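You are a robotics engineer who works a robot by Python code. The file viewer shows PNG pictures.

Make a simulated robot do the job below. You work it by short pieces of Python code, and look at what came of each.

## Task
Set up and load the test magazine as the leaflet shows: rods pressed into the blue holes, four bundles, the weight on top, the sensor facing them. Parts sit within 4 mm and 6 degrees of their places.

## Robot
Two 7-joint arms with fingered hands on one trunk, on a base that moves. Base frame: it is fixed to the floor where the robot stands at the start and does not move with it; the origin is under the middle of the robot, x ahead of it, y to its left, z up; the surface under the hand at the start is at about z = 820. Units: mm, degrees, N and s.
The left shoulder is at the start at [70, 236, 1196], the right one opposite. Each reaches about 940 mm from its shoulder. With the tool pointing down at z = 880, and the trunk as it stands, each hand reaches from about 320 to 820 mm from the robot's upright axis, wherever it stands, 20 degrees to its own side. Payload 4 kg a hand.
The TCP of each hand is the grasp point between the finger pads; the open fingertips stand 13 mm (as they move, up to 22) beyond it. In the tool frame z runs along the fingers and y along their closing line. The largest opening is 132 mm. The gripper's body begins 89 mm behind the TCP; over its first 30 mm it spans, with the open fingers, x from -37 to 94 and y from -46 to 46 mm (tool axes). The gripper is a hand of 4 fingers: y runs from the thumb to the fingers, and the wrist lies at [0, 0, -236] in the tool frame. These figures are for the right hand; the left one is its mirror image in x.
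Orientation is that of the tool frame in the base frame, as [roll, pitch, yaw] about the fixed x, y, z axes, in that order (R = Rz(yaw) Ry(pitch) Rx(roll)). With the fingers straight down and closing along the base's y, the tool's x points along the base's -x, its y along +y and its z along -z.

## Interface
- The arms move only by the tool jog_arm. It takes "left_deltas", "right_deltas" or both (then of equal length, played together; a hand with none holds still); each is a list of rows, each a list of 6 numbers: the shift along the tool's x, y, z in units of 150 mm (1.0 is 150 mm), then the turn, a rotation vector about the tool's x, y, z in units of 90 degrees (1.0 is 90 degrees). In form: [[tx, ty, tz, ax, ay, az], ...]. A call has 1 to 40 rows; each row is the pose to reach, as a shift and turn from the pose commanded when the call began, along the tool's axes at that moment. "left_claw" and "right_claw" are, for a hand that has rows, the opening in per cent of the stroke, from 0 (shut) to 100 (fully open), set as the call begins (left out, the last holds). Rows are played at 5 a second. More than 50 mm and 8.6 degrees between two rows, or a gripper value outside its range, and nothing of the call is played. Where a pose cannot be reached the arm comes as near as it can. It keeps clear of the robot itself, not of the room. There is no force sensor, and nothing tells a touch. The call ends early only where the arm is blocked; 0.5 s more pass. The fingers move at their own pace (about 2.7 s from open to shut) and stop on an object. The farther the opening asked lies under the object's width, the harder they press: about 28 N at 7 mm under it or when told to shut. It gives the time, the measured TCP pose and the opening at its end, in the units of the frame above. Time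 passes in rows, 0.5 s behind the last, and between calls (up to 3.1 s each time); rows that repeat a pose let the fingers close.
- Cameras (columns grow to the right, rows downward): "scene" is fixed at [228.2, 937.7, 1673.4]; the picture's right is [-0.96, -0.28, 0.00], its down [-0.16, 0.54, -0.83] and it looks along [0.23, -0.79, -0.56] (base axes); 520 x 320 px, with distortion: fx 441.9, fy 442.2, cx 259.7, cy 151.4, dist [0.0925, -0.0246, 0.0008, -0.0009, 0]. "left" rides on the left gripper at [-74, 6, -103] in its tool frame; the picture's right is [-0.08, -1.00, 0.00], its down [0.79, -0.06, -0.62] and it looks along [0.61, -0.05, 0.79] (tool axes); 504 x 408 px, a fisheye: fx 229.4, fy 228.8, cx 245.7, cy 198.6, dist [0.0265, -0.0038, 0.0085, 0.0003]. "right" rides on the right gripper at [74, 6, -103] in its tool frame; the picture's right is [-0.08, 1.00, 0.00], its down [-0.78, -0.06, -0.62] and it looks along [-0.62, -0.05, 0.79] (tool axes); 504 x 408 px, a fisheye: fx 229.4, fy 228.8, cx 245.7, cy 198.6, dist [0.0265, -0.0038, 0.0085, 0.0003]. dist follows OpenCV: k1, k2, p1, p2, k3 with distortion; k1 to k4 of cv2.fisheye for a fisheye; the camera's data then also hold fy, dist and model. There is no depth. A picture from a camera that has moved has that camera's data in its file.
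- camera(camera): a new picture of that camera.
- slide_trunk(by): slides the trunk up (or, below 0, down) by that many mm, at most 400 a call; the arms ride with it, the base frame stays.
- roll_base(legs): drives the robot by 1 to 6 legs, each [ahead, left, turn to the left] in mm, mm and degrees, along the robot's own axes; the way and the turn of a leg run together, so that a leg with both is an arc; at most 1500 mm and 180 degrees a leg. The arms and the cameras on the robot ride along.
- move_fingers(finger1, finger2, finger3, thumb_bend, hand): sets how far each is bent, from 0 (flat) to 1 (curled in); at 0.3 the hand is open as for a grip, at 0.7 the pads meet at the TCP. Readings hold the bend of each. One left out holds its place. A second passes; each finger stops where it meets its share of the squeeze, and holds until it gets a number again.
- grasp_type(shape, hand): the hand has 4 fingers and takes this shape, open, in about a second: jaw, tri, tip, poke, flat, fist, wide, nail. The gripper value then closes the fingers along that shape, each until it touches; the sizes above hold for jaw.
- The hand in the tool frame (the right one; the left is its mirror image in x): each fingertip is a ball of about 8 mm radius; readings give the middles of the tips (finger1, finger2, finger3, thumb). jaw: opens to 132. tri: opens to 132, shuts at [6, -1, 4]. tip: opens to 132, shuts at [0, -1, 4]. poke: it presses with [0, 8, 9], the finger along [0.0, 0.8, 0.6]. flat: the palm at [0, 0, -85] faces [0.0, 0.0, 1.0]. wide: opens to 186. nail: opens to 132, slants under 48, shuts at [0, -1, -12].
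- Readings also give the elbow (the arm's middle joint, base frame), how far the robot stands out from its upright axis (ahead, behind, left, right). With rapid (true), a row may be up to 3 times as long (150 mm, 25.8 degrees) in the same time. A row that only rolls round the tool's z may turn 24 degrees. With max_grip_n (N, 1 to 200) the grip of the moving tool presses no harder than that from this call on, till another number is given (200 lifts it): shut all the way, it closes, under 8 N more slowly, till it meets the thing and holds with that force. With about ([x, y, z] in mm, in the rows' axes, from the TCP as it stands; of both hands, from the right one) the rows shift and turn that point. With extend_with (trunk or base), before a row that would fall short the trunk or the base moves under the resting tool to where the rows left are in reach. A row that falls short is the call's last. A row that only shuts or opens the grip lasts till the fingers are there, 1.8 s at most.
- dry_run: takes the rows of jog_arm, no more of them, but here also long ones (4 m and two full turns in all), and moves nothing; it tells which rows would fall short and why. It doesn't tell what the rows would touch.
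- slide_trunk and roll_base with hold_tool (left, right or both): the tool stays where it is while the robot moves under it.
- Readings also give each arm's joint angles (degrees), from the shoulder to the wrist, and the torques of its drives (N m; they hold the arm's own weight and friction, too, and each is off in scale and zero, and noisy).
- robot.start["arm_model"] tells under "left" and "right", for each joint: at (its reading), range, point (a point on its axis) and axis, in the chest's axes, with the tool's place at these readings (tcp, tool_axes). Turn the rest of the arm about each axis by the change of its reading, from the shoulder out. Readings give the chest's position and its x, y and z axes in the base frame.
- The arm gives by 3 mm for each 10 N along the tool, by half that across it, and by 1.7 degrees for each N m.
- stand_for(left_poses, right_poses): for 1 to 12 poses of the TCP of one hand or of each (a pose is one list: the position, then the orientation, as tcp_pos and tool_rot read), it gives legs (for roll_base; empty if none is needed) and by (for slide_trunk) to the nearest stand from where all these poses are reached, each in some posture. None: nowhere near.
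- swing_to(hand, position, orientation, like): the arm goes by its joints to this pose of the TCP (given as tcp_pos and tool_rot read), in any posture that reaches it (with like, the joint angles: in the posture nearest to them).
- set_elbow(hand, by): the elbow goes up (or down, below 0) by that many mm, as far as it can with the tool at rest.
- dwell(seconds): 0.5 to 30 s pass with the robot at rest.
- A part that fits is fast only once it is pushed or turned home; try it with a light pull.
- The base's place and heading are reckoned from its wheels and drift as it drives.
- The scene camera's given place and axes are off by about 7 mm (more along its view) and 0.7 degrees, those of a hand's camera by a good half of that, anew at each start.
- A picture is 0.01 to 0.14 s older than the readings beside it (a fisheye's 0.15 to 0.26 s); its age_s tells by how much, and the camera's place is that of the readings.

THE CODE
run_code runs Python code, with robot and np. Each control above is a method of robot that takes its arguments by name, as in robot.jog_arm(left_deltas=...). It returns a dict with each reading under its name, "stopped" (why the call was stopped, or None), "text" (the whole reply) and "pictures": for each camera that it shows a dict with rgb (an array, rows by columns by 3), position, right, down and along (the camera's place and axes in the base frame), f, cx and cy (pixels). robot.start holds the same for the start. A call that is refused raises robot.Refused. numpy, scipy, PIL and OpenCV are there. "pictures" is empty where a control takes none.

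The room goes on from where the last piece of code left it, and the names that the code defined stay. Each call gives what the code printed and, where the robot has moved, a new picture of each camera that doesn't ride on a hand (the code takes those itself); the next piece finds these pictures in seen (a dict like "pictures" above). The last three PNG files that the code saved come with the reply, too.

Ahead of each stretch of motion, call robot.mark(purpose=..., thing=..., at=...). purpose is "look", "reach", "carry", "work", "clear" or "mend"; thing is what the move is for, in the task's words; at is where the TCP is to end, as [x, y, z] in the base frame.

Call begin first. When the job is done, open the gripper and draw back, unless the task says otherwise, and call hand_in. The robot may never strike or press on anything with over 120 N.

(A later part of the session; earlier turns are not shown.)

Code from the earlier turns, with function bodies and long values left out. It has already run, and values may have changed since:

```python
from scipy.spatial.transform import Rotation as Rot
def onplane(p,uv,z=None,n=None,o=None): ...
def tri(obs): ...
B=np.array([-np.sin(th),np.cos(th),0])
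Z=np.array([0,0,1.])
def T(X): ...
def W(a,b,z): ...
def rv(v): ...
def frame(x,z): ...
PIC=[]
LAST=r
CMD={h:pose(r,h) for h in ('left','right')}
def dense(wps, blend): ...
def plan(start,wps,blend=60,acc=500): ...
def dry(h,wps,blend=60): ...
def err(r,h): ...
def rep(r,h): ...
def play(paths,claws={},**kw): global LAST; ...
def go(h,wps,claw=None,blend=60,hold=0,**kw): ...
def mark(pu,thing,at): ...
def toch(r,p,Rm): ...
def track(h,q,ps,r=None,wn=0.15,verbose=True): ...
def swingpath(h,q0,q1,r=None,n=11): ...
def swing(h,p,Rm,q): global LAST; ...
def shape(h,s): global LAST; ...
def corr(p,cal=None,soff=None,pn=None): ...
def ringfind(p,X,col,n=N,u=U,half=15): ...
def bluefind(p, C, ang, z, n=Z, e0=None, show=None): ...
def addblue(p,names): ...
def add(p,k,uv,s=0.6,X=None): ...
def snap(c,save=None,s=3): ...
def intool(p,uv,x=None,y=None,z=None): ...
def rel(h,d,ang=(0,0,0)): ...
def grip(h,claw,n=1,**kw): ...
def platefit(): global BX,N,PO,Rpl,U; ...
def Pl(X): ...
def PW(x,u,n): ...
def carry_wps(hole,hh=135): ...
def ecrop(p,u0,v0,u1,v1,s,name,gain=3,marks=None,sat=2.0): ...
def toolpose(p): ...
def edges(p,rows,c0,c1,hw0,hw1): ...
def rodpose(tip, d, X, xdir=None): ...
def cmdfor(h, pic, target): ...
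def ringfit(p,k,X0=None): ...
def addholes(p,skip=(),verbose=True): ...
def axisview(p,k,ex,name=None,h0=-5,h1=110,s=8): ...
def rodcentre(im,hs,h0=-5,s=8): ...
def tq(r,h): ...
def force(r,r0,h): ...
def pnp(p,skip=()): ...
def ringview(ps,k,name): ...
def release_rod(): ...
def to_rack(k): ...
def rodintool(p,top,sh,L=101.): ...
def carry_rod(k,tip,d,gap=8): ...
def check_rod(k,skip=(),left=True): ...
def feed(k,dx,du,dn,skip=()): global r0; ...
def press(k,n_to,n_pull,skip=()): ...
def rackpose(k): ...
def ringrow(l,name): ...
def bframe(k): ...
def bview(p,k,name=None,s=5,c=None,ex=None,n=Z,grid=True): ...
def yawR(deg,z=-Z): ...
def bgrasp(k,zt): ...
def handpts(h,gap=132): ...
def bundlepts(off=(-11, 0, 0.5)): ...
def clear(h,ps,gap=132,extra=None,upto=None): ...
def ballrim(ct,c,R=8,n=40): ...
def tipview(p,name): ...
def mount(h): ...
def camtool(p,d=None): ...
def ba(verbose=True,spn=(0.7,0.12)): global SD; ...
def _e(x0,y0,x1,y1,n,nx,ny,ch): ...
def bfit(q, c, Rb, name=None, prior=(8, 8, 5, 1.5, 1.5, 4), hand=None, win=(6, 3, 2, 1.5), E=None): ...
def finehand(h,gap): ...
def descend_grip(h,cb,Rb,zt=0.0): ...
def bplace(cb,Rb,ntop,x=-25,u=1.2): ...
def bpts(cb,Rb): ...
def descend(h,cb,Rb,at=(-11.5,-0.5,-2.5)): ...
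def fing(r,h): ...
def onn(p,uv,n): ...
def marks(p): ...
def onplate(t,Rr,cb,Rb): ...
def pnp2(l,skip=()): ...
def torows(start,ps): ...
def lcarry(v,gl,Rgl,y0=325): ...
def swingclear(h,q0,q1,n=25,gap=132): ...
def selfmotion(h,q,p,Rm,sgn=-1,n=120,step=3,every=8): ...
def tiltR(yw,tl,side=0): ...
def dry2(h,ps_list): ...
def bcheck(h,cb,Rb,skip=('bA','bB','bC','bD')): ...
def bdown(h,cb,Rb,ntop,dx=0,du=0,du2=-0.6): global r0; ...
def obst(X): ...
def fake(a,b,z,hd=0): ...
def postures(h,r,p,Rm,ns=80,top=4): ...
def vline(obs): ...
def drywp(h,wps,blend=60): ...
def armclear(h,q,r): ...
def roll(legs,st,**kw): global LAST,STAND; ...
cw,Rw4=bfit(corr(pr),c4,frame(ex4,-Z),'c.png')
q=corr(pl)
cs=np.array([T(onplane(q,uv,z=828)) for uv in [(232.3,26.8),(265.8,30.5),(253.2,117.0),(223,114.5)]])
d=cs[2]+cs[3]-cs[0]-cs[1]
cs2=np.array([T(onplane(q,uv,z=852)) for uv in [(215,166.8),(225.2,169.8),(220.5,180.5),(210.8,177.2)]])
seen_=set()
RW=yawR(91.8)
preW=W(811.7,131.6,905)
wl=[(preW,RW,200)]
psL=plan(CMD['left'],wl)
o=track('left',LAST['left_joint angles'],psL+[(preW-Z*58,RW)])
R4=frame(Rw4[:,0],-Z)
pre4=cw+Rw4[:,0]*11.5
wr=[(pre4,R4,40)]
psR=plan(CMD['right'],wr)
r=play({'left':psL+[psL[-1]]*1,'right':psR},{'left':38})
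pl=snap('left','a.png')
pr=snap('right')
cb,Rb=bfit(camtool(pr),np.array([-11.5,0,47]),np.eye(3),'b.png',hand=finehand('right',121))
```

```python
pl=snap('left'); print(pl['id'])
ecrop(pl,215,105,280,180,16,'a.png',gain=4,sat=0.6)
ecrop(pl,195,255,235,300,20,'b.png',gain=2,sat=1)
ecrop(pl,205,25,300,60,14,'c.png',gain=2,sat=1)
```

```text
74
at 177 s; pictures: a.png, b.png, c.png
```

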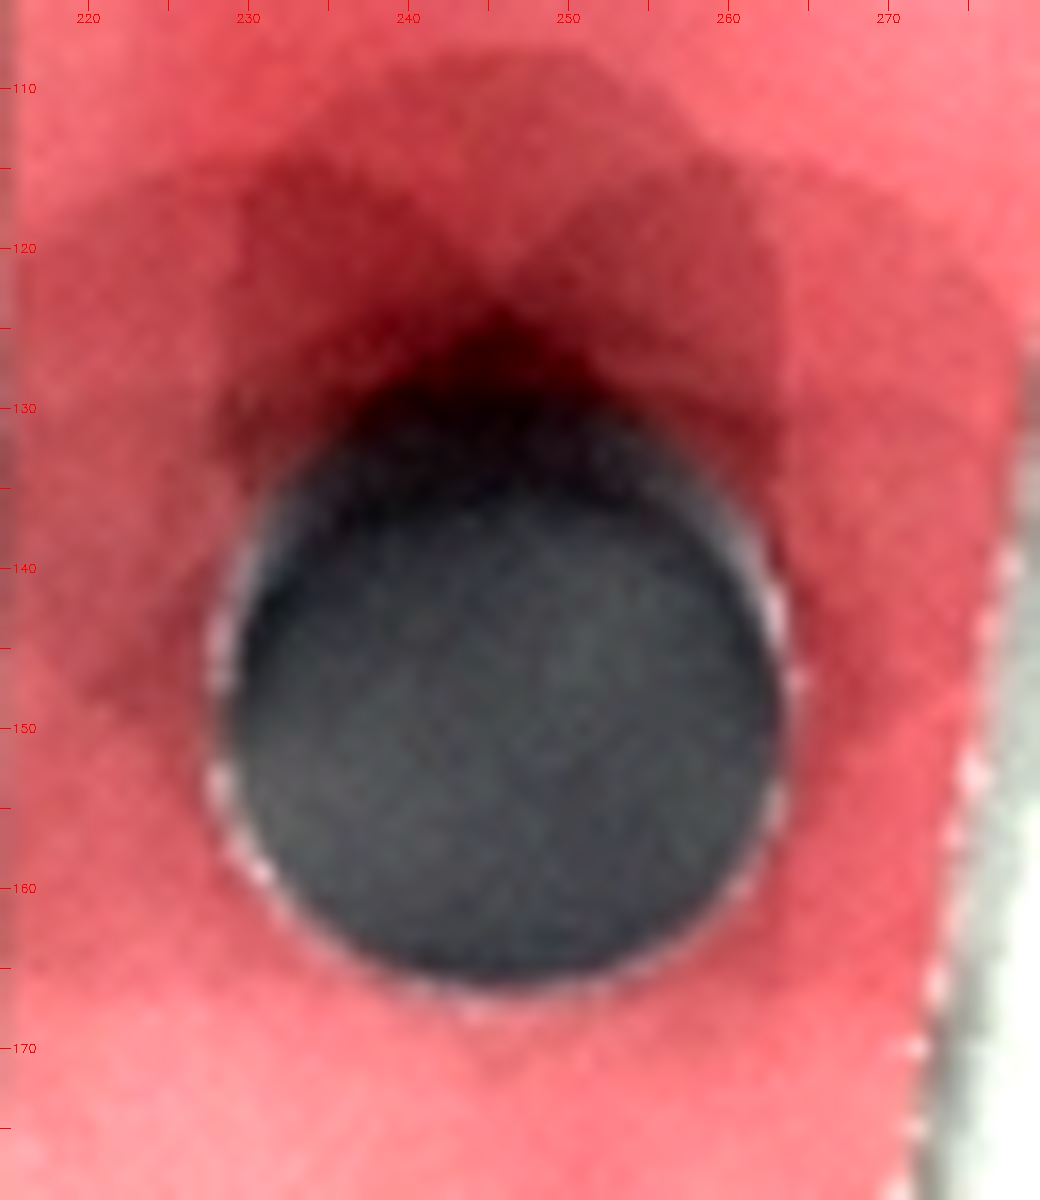

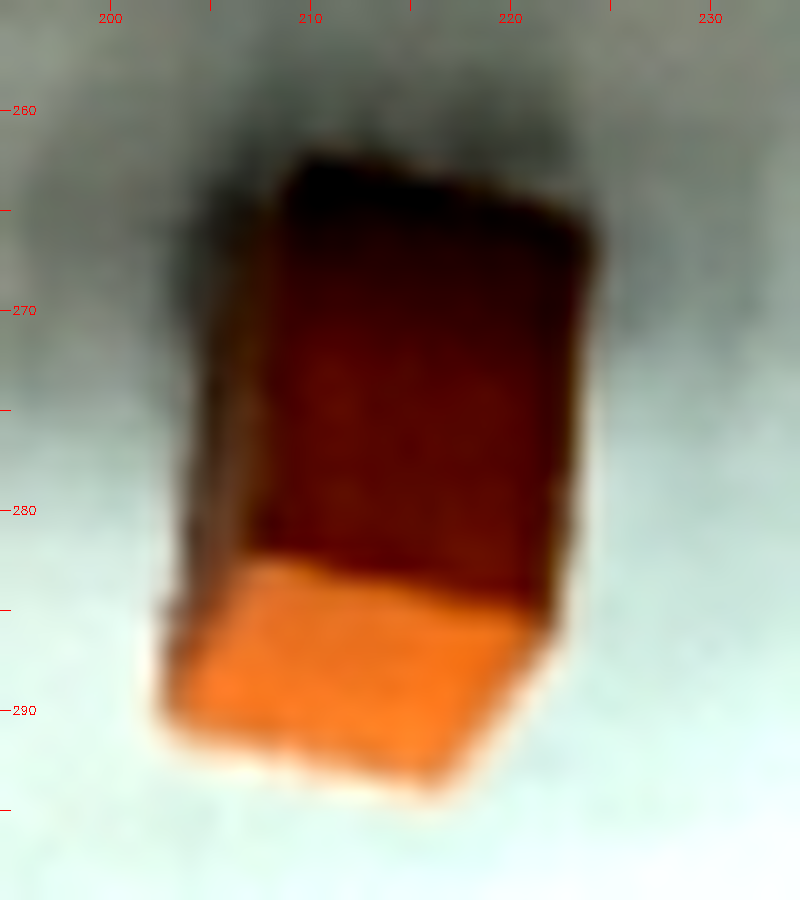

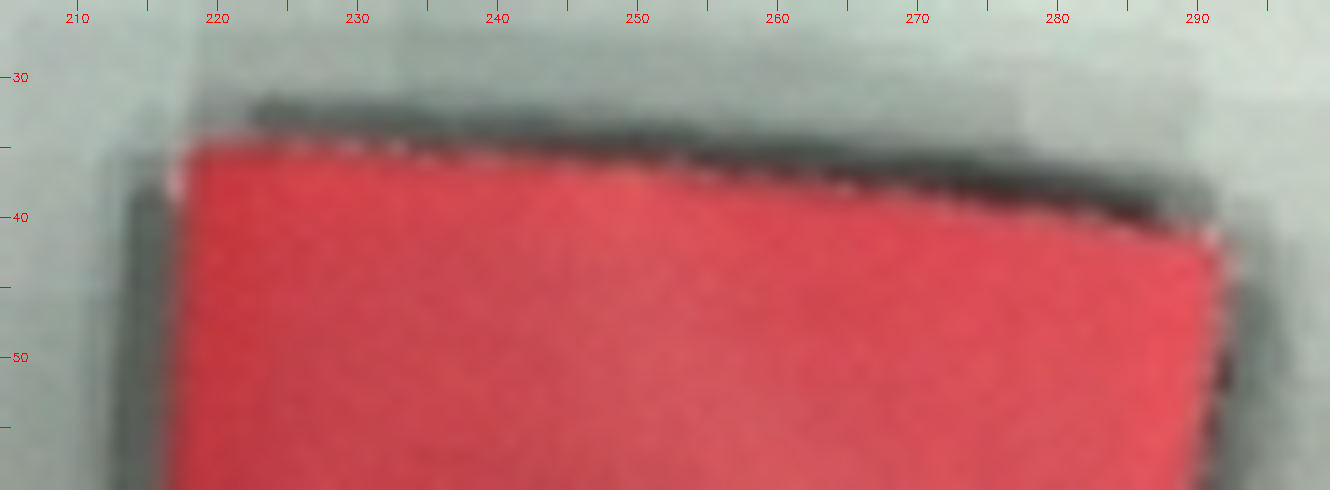

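```python
def wedges(L,Wd):
    E=[]
    for x in np.linspace(-L/2+4,L/2-4,22): E+= [(x,Wd/2,0,1,1),(x,-Wd/2,0,-1,1)]
    for y in np.linspace(-Wd/2+4,Wd/2-4,9): E+= [(L/2,y,1,0,1),(-L/2,y,-1,0,1)]
    return np.array(E)
p70=PIC[70]; qa,qb=corr(p70),corr(pl)
ca=[(232.3,26.8),(265.8,30.5),(253.2,117.0),(223,114.5)]; cb_=[(217.8,34.6),(292.2,41.3),(797/3-.33,632/3-.33),(641/3-.33,625/3-.33)]
for u,v in zip(ca,cb_):
    X,e=tri([(qa,u),(qb,v)]); print(T(X),e)
for z in (824,826,828,830):
    cs=np.array([T(onplane(qb,uv,z=z)) for uv in cb_]); print(z,cs.mean(0),[round(float(np.linalg.norm(cs[i]-cs[(i+1)%4])),1) for i in range(4)])
for z in (840,845,850,855): 
    a_,b_=onplane(qb,(246.3,135.6),z=z),onplane(qb,(246,166.6),z=z); print(z,T((a_+b_)/2),np.linalg.norm(a_-b_),np.linalg.norm(onplane(qb,(228.5,150),z=z)-onplane(qb,(263.8,151),z=z)),'bottom',T(onplane(qb,(246.3,129.3),z=z-12)))
X,e=tri([(qa,(243,75.6)),(qb,(246.2,151.3))]); print(T(X),e)
# sensor
for u,v in zip([(215,166.8),(225.2,169.8),(220.5,180.5),(210.8,177.2)],[(206.8,282.3),(222,285.2),(216.5,294),(202.6,291)]):
    X,e=tri([(qa,u),(qb,v)]); print('sensor',T(X),e)
print(T(onplane(qb,(209,262.2),z=820)),T(onplane(qb,(224.2,265.3),z=820)))
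```

```text
[843.9  48.3 803. ] [0.9, 0.9]
[785.1  46.9 822.3] [0.9, 0.9]
[779.7 215.  823.6] [0.7, 0.7]
[837.6 218.5 823.1] [0.9, 0.9]
824 [811.  132.5 824. ] [55.4, 167.0, 56.1, 168.1]
826 [811.1 131.7 826. ] [54.8, 165.2, 55.5, 166.3]
828 [811.2 130.8 828. ] [54.2, 163.4, 54.9, 164.5]
830 [811.3 130.  830. ] [53.6, 161.7, 54.3, 162.7]
840 [810.  139.4 840. ] 28.69688922585961 28.955419944320667 bottom [811.5 124.3 828. ]
845 [810.3 136.9 845. ] 27.85104930599017 28.101959839543134 bottom [811.8 122.4 833. ]
850 [810.6 134.4 850. ] 27.00520938612073 27.24849973476569 bottom [812.  120.5 838. ]
855 [810.9 131.9 855. ] 26.15936946625134 26.395039629988254 bottom [812.2 118.6 843. ]
[811.3 131.8 854.6] [0.5, 0.5]
sensor [841.5 322.5 854.2] [0.3, 0.3]
sensor [820.5 326.7 854.2] [0.5, 0.5]
sensor [827.6 355.8 853.1] [0.4, 0.4]
sensor [848.3 350.3 853.1] [0.4, 0.4]
[841.8 324.  820. ] [820.  328.5 820. ]
at 177 s; pictures: none, as the robot has not moved
```

```python
WE=wedges(167.5,55.8)
ct=camtool(pl)
cw_,Rw_=bfit(ct,np.array([1.5,0.8,80]),np.eye(3),'a.png',prior=(8,8,0.5,0.3,0.3,4),hand=finehand('left',50),win=(4,2,1.5),E=WE); print(cw_,np.degrees(Rot.from_matrix(Rw_).as_rotvec()))
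kn=onplane(ct,(246.2,151.3),n=np.array([0,0,1.]),o=np.array([0,0,49.2])); print(kn)
def dpath(h,cb,Rb,at,v=(120,70)):
    yaw=np.degrees(np.arctan2(Rb[1,0],Rb[0,0])); Rz=rv(Z*np.radians(yaw)); d=cb-Rz@np.array(at)
    p1,R1_=rel(h,[d[0],d[1],d[2]-24],(0,0,yaw)); p2,R2_=rel(h,d,(0,0,yaw))
    return plan(CMD[h],[(p1,R1_,v[0],10),(p2,R2_,v[1])])
psL=dpath('left',np.r_[(cw_[:2]+kn[:2])/2,kn[2]],Rw_,(0,-0.7,-2.0)); psR=dpath('right',cb,Rb,(-11.5,0,-2.5))
print(T(psL[-1][0]),T(psR[-1][0]),len(psL),len(psR),dry2('left',psL),dry2('right',psR))
o=track('left',LAST['left_joint angles'],psL); print(armclear('left',o[:,:7],LAST))
```

```text
bfit n 62 med 0.13 d [-0.74, -2.73, 0.92, -0.04, 0.12, -0.09]
[ 0.8 -1.9 80.9] [-0.   0.1 -0.1]
[-0.7 -1.8 49.2]
[810.5 131.6 853.8] [ 747.7 -285.6  834.8] 5 4 every row is in reach every row is in reach
[[  74    6 -108   49  -64    0  137    0  189]
 [  70    5 -101   44  -66   -4  131    0  181]
 [  67    4  -96   40  -67   -8  127    0  175]
 [  65    3  -92   36  -67  -11  123    0  169]
 [  63    2  -89   33  -67  -13  119    0  165]]
[ 63   2 -89  33 -67 -13 119   0 165]
{'plate': 273, 'rods': 341, 'leaf': 36, 'table': 98, 'wall': 18}
at 177 s; pictures: scene, a.png
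```

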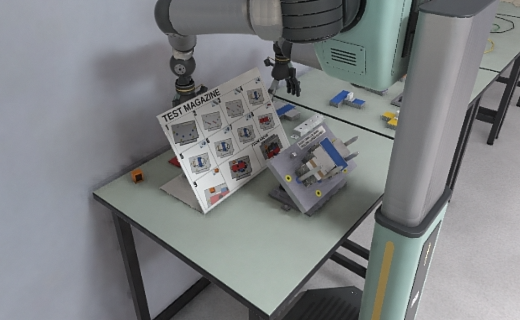

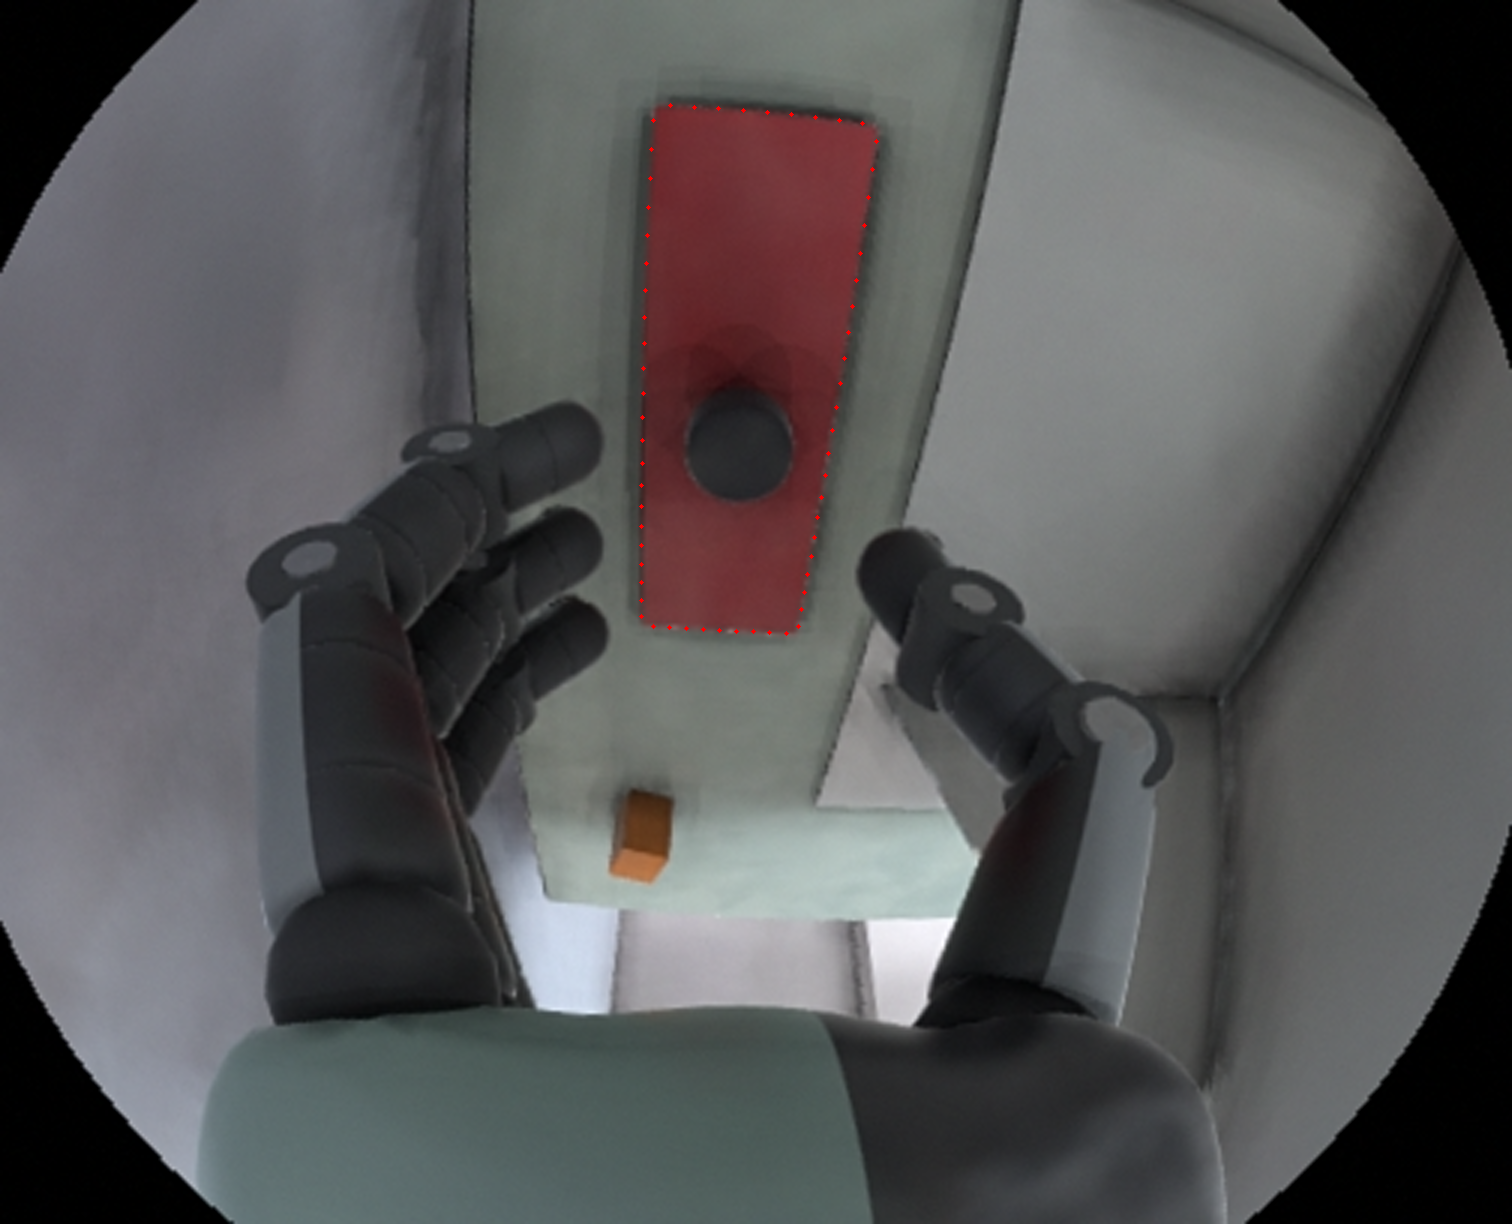

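```python
psL=dpath('left',np.array([0.6,-1.9,50.4]),Rw_,(0,-0.7,-2.0))
mark('reach','fourth bundle and weight',psR[-1][0])
r=play({'left':psL,'right':psR})
print(T(np.array(r['left_elbow'])),armclear('left',np.array(r['left_joint angles']),r))
pl=snap('left'); pr=snap('right')
cb,Rb=bfit(camtool(pr),np.array([-11.5,0,-2.5]),np.eye(3),'b.png',hand=finehand('right',121),win=(4,2,1.5)); print(cb,np.degrees(Rot.from_matrix(Rb).as_rotvec()))
cw_,Rw_=bfit(camtool(pl),np.array([0,-0.7,28.5]),np.eye(3),'a.png',prior=(8,8,2,0.5,0.5,4),hand=finehand('left',50),win=(4,2,1.5),E=WE); print(cw_,np.degrees(Rot.from_matrix(Rw_).as_rotvec()))
ecrop(pl,170,130,330,230,8,'c.png',gain=2.5,sat=0.8)
```

```text
left stop None t 179.0 T [810.4 131.5 853.4] err(tool) [-0.6 -0.1 -0.8] [-0.4, -0.1, 0.28] gap 49.4 q [  74    2 -122   45  -54    9  142] chz 1434.1
right stop None t 179.0 T [ 746.7 -286.2  834.1] err(tool) [-1.   0.7  0.7] [-0.1, -0.1, 0.3] gap 121.9 q [ 15   1   7  73  25 -89  61] chz 1434.1
[ 604.2  266.2 1324.6] {'plate': 292, 'rods': 371, 'leaf': 35, 'table': 100, 'wall': 32}
bfit n 116 med 0.1 d [-0.39, 0.63, -0.69, -0.08, 0.2, -0.2]
[-11.9   0.6  -3.2] [-0.1  0.2 -0.2]
bfit n 58 med 0.12 d [0.22, -2.0, 0.85, -0.07, 0.42, 0.04]
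[ 0.2 -2.7 29.3] [-0.1  0.4  0. ]
at 179 s; pictures: scene, b.png, a.png, c.png
```

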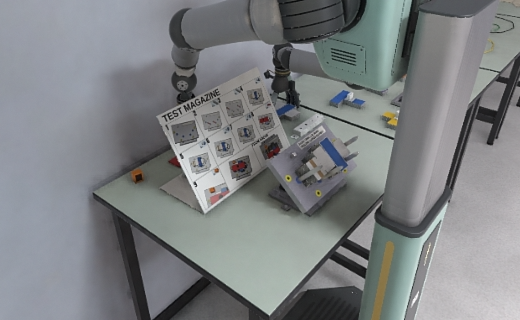

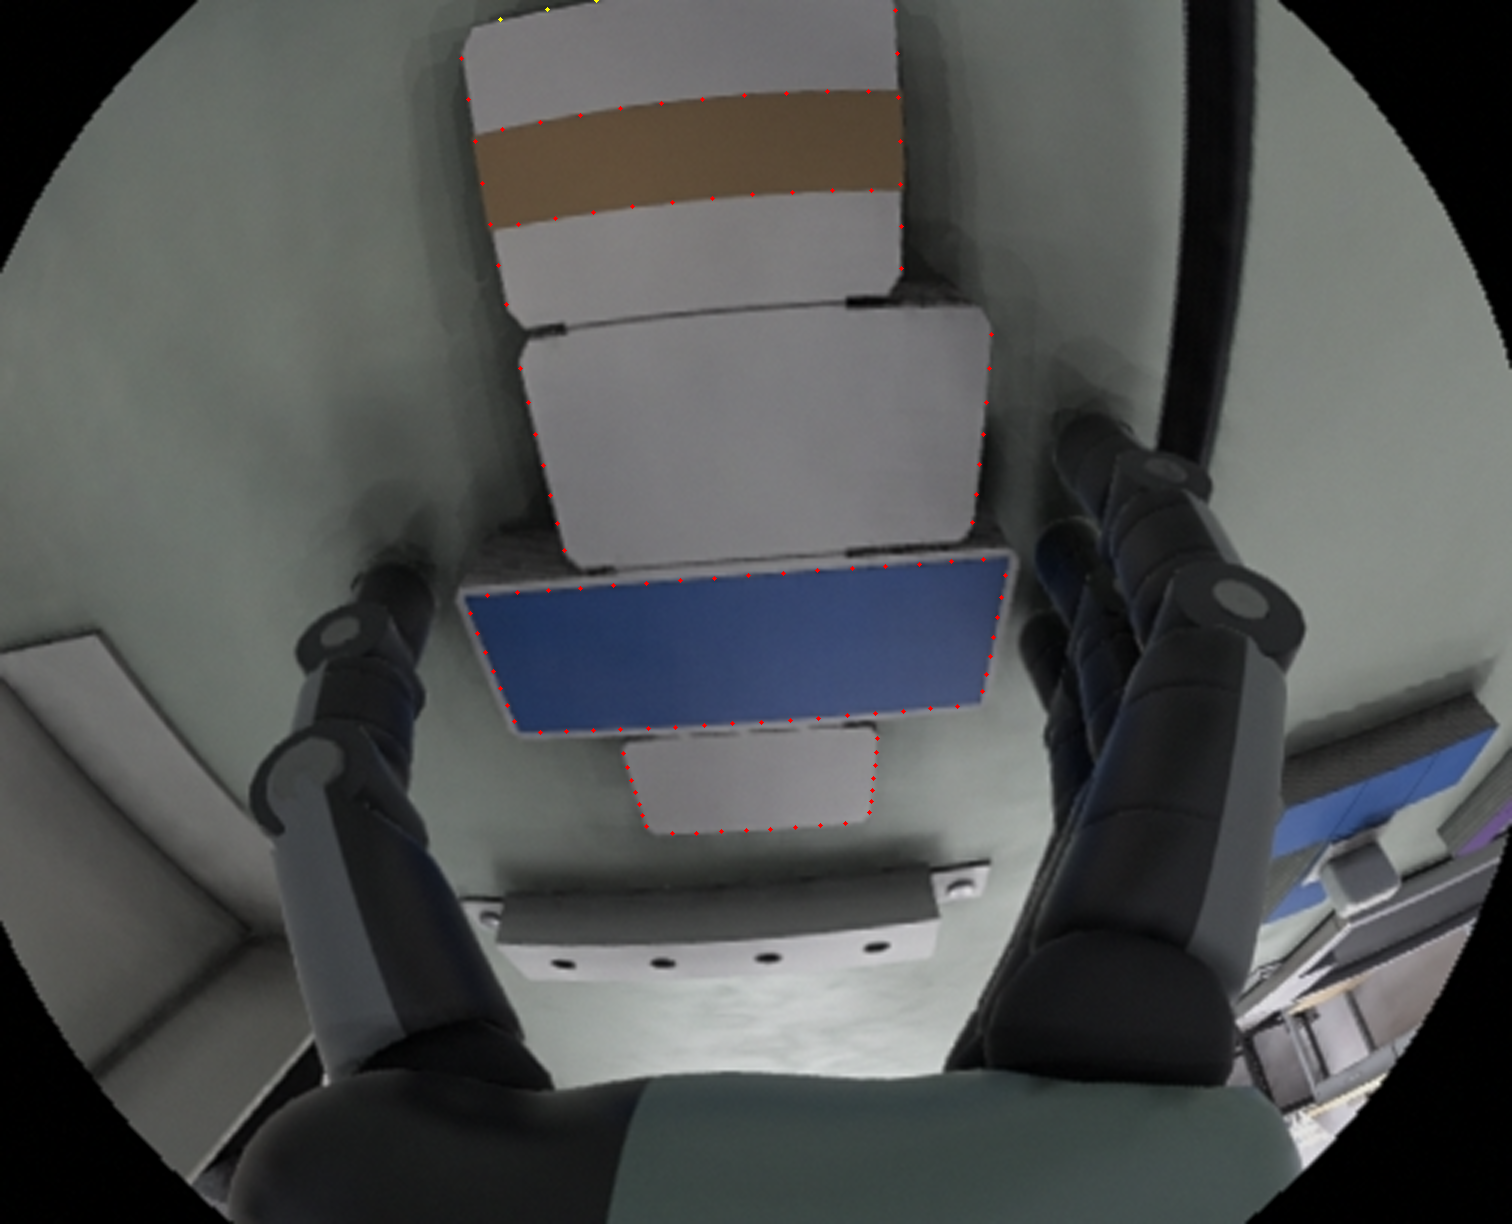

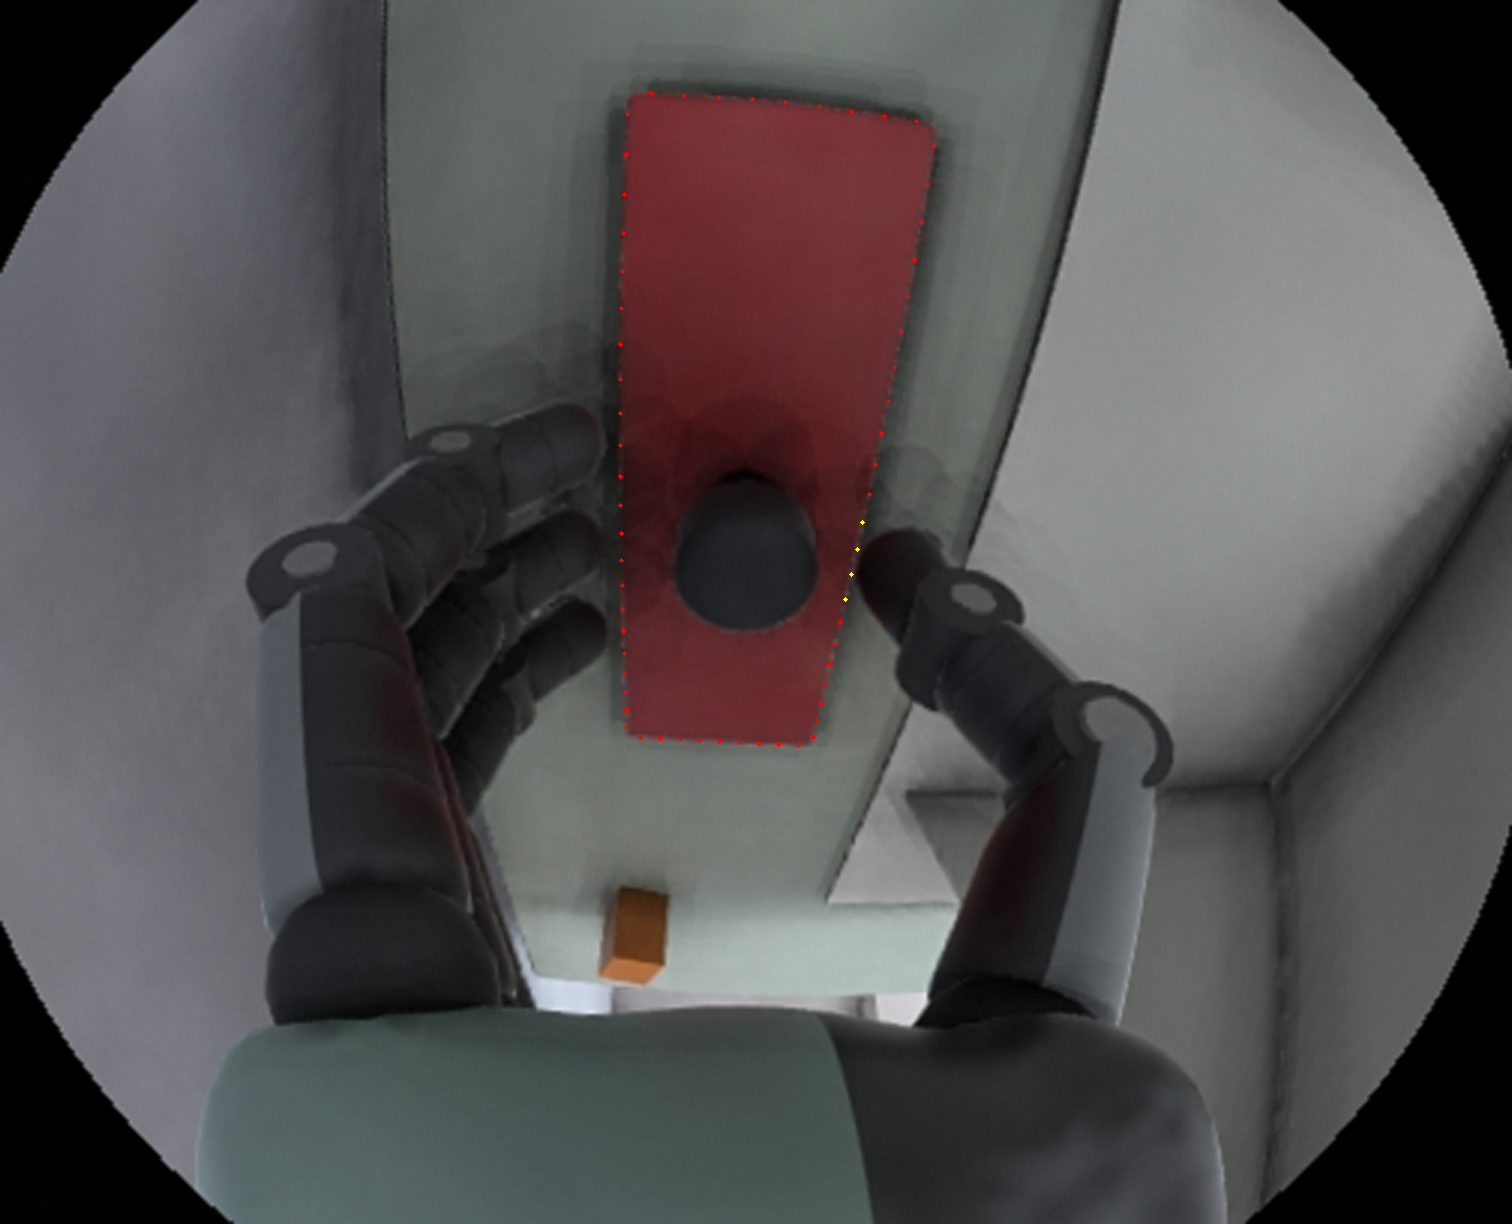

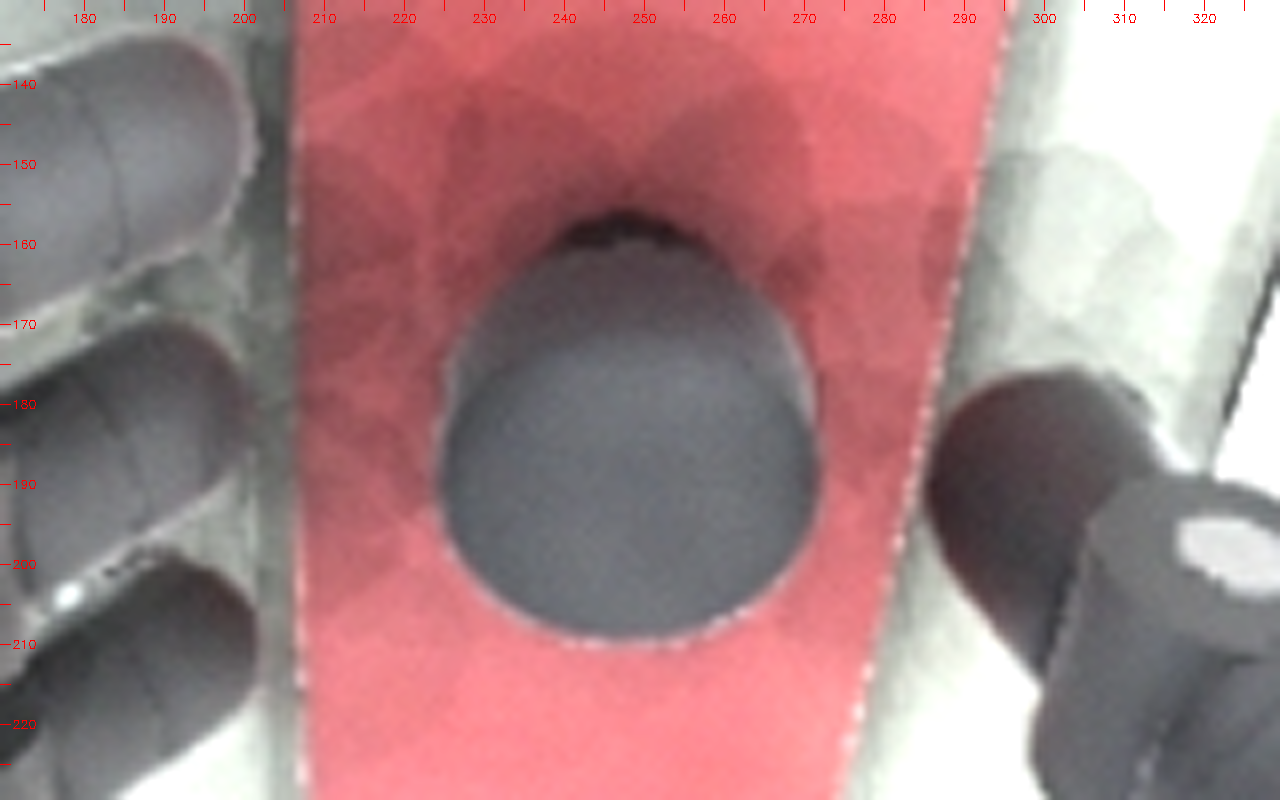

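```python
ct=camtool(pl); ex=np.array([1.,0,0])
print('top near',onplane(ct,(248,171.5),n=ex,o=np.array([-12.8,0,0])),'top far',onplane(ct,(248,209.6),n=ex,o=np.array([13.2,0,0])),'bottom near',onplane(ct,(248,159.5),n=ex,o=np.array([-12.8,0,0])),'stem',onplane(ct,(248,156),n=Z,o=np.array([0,0,29.3])))
print(onplane(ct,(224.3,189),n=Z,o=np.array([0,0,-1.])),onplane(ct,(272,189),n=Z,o=np.array([0,0,-1.])))
print(LAST['left_fingertips'])
```

```text
top near [-12.8  -1.3   0.8] top far [13.2 -3.7 -0.5] bottom near [-12.8  -1.5  14.3] stem [-7.3 -2.3 29.3]
[-1.4 11.  -1. ] [ -3.5 -15.7  -1. ]
[[-22.9, 33.2, 4.4], [0.5, 33.2, 5.8], [23.3, 33.1, 4.7], [-0.4, -34.0, 3.5]]
at 179 s; pictures: none, as the robot has not moved
```

```python
gL=rel('left',(0,-1.6,2.5)); rA=LAST
r=play({'left':[gL]*8,'right':[CMD['right']]*8},{'left':0,'right':0},max_grip_n=12)
fing(r,'left'); fing(r,'right')
pl=snap('left'); pr=snap('right')
cb,Rb=bfit(camtool(pr),cb,Rb,'b.png',hand=finehand('right',100),win=(4,2,1.5)); print(cb,np.degrees(Rot.from_matrix(Rb).as_rotvec()))
cw_,Rw_=bfit(camtool(pl),np.array([0,-0.7,27]),np.eye(3),'a.png',prior=(8,8,3,3,3,4),hand=finehand('left',26),win=(4,2,1.5),E=WE); print(cw_,np.degrees(Rot.from_matrix(Rw_).as_rotvec()))
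```

```text
left stop None t 181.9 T [808.7 131.6 849.7] err(tool) [-0.5 -0.2  0.4] [-0.4, -0.1, 0.28] gap 15.5 q [  73    2 -122   45  -54    9  142] chz 1434.1
right stop None t 181.9 T [ 746.7 -286.2  834.1] err(tool) [-1.   0.7  0.7] [-0.2, -0.1, 0.3] gap 94.3 q [ 15   1   6  73  26 -89  61] chz 1434.1
[[-23.1, 2.3, 3.3], [-0.1, 22.0, 5.0], [23.5, 4.2, 3.3], [0.2, -18.2, 2.8]] [0.72, 0.61, 0.72, 0.64] [24.34, 1.42, 4.12, -2.52, 0.16, -0.13, 0.08]
[[22.7, 47.1, 5.6], [0.3, 56.9, 6.3], [-23.5, 58.3, 5.9], [-0.3, -58.5, 4.7]] [0.46, 0.4, 0.4, 0.41] [14.46, 2.28, -0.18, 8.03, 0.05, 0.06, 0.05]
bfit n 108 med 0.12 d [0.45, -1.3, 0.01, 0.1, 0.02, 0.43]
[-11.4  -0.7  -3.2] [0.  0.2 0.2]
bfit n 43 med 0.1 d [0.1, 1.26, -1.05, -0.22, 0.43, 0.06]
[ 0.1  0.6 25.9] [-0.2  0.4  0.1]
at 182 s; pictures: scene, b.png, a.png
```

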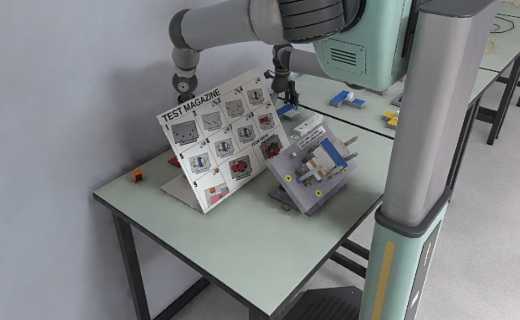

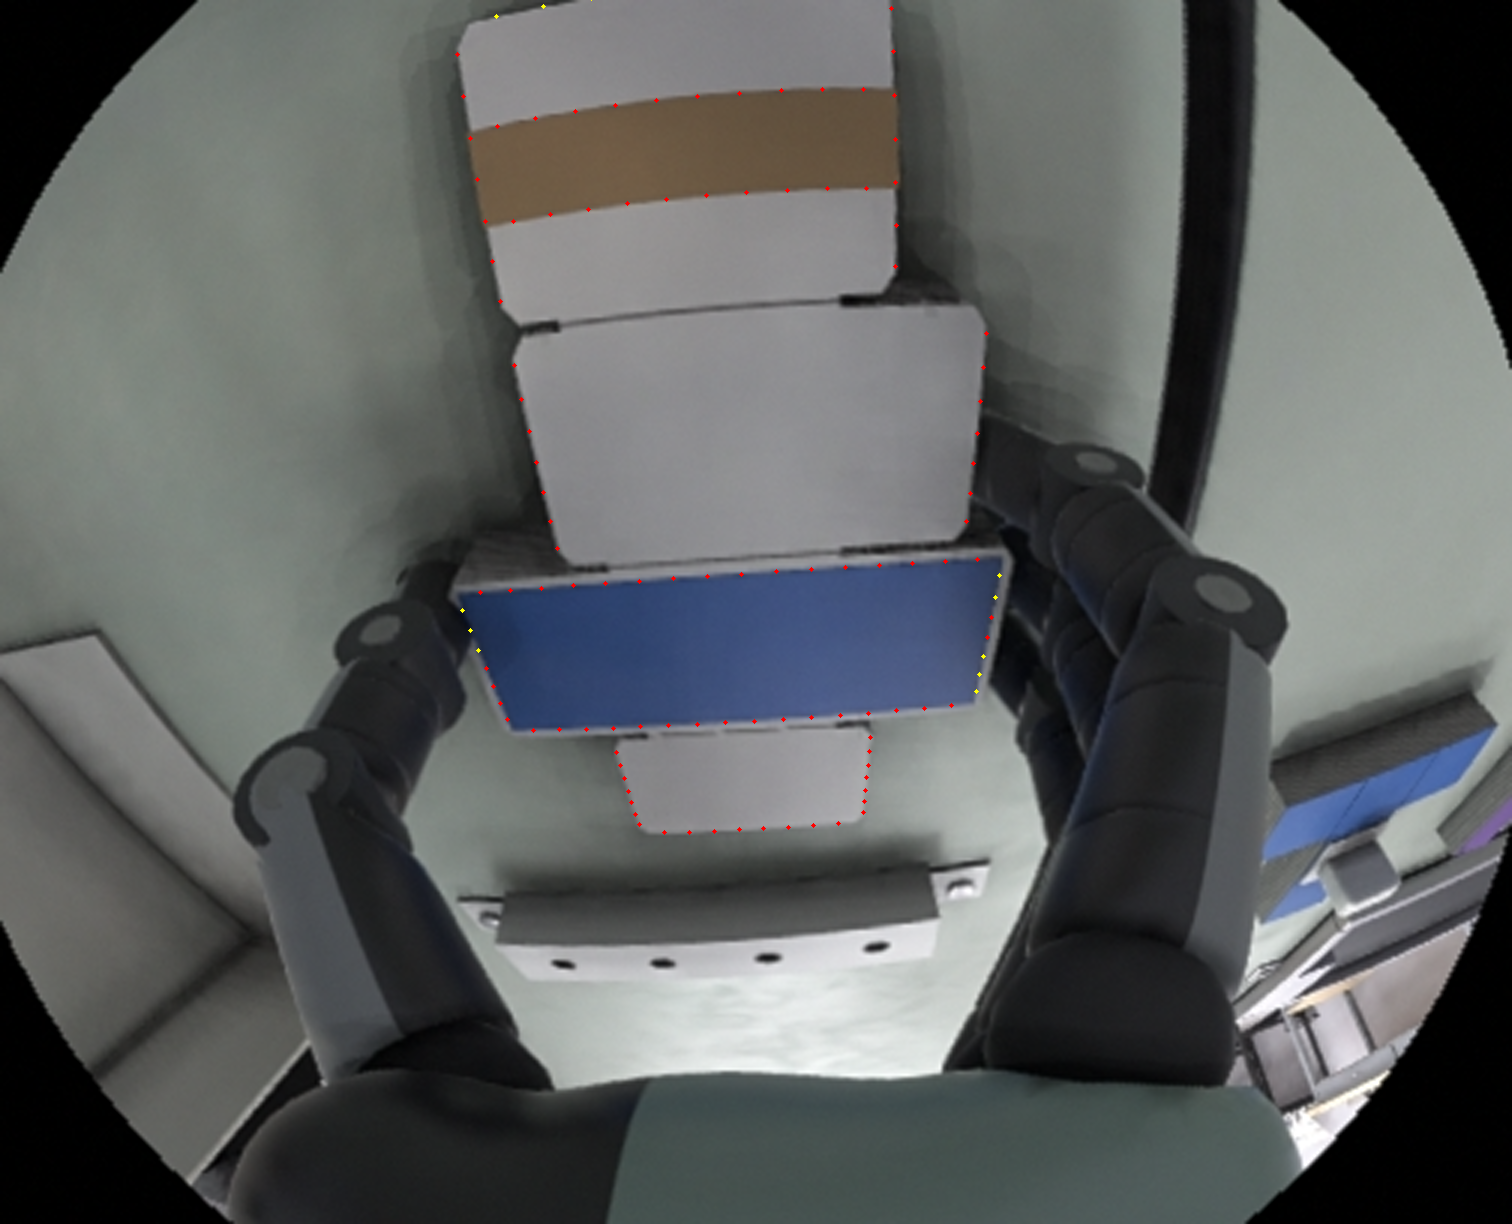

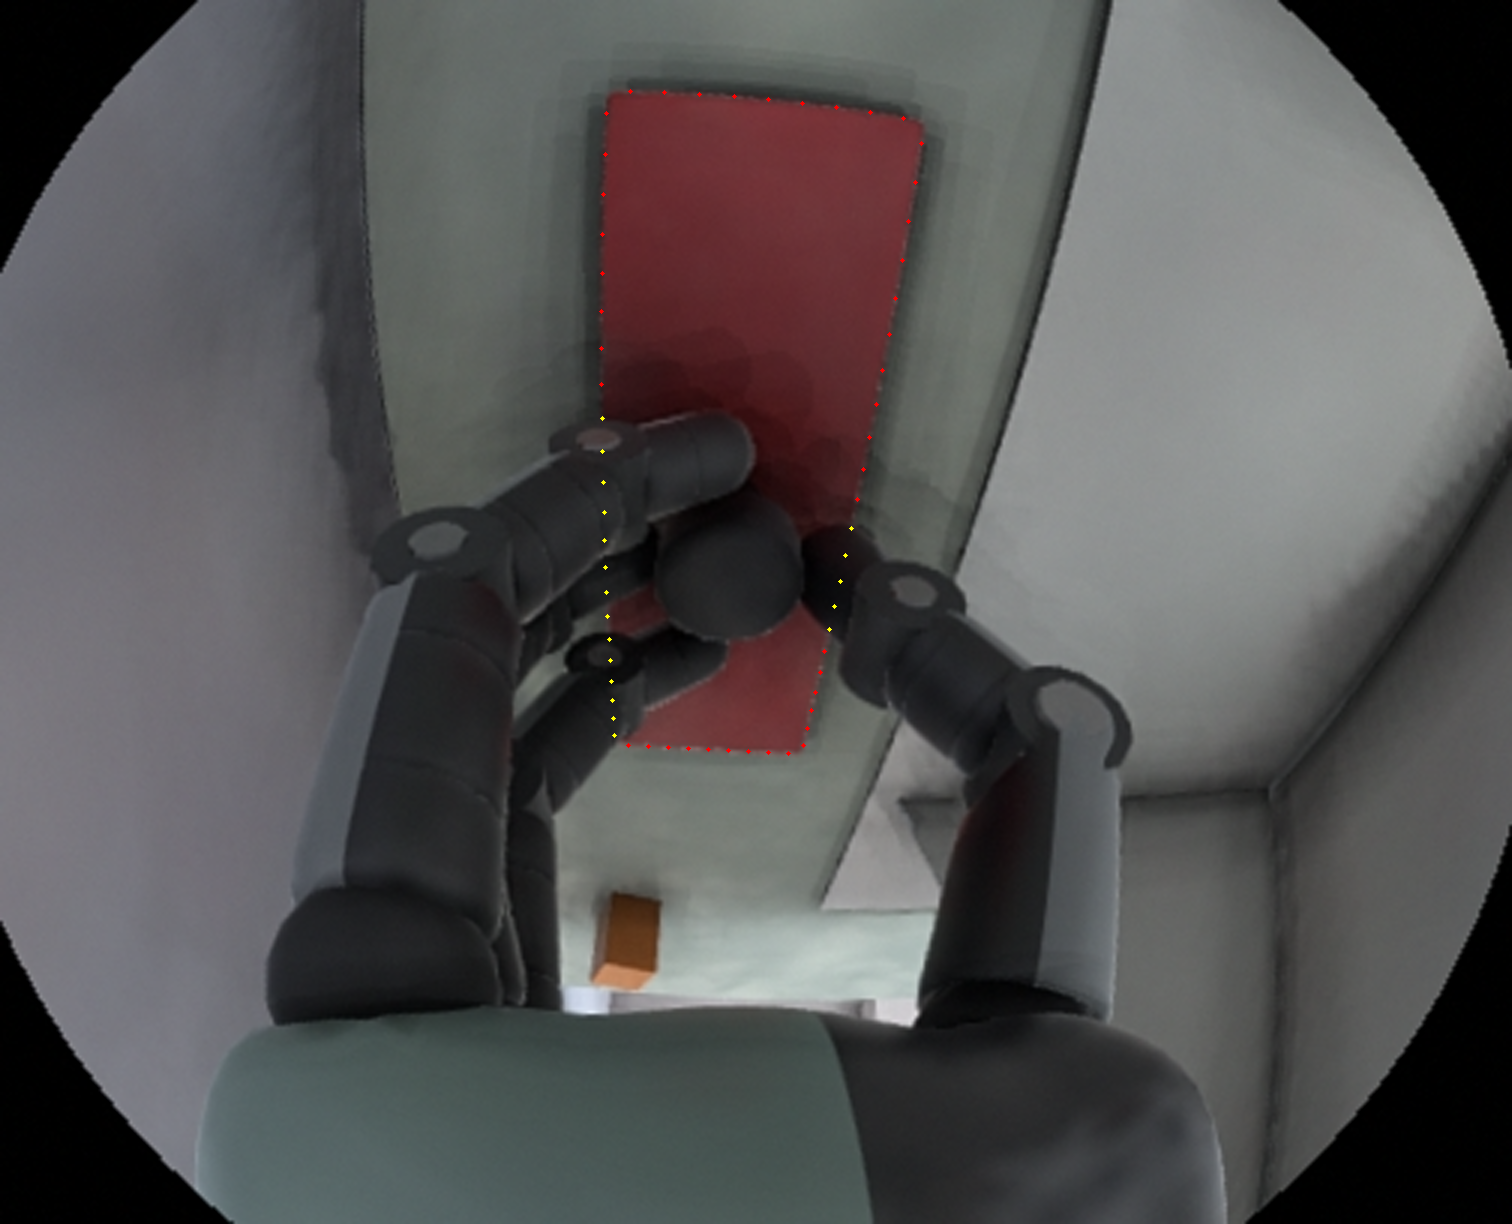

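```python
rG=LAST
mark('carry','fourth bundle and weight',CMD['right'][0]+Z*125)
psL=plan(CMD['left'],[(CMD['left'][0]+Z*30,CMD['left'][1],50)]); psR=plan(CMD['right'],[(CMD['right'][0]+Z*30,CMD['right'][1],50)])
r=play({'left':psL,'right':psR})
fing(r,'left'); fing(r,'right'); print('F',T(PW(*force(r,rG,'left'))-PO))
pl=snap('left'); pr=snap('right')
cb,Rb=bfit(camtool(pr),cb,Rb,'b.png',hand=finehand('right',100),win=(4,2,1.5)); print(cb,np.degrees(Rot.from_matrix(Rb).as_rotvec()))
cw_,Rw_=bfit(camtool(pl),cw_,Rw_,'a.png',prior=(8,8,3,3,3,4),hand=finehand('left',26),win=(4,2,1.5),E=WE); print(cw_,np.degrees(Rot.from_matrix(Rw_).as_rotvec()))
```

```text
left stop None t 183.2 T [810.3 132.2 880.8] err(tool) [ 0.1  1.5 -0.7] [-0.4, -0.1, 0.28] gap 5.7 q [  77    5 -120   51  -56    7  144] chz 1438.3
right stop None t 183.2 T [ 747.  -287.   863.5] err(tool) [-0.6  1.5  1.3] [-0.1, -0.1, 0.3] gap 94.3 q [ 15   3   4  78  27 -93  61] chz 1438.3
[[-22.3, 2.8, 3.8], [0.0, 14.3, 5.3], [22.6, 2.9, 4.2], [0.0, -13.2, 3.2]] [0.72, 0.67, 0.72, 0.67] [23.08, 1.16, 4.36, -2.42, -0.13, 0.18, 0.03]
[[22.7, 47.1, 5.6], [0.3, 56.9, 6.3], [-23.5, 58.3, 5.9], [-0.3, -58.5, 4.7]] [0.46, 0.4, 0.4, 0.41] [15.37, 2.24, 0.02, 8.23, 0.08, 0.07, 0.05]
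F [-0.7 -0.4 -1.2]
bfit n 108 med 0.14 d [0.02, 0.05, 0.09, 0.1, -0.25, 0.01]
[-11.4  -0.6  -3.1] [ 0.1 -0.   0.2]
bfit n 15 med 0.08 d [0.26, -3.42, 0.06, -0.0, -0.1, -0.07]
[ 0.4 -2.9 26. ] [-0.2  0.3 -0. ]
at 183 s; pictures: scene, b.png, a.png
```

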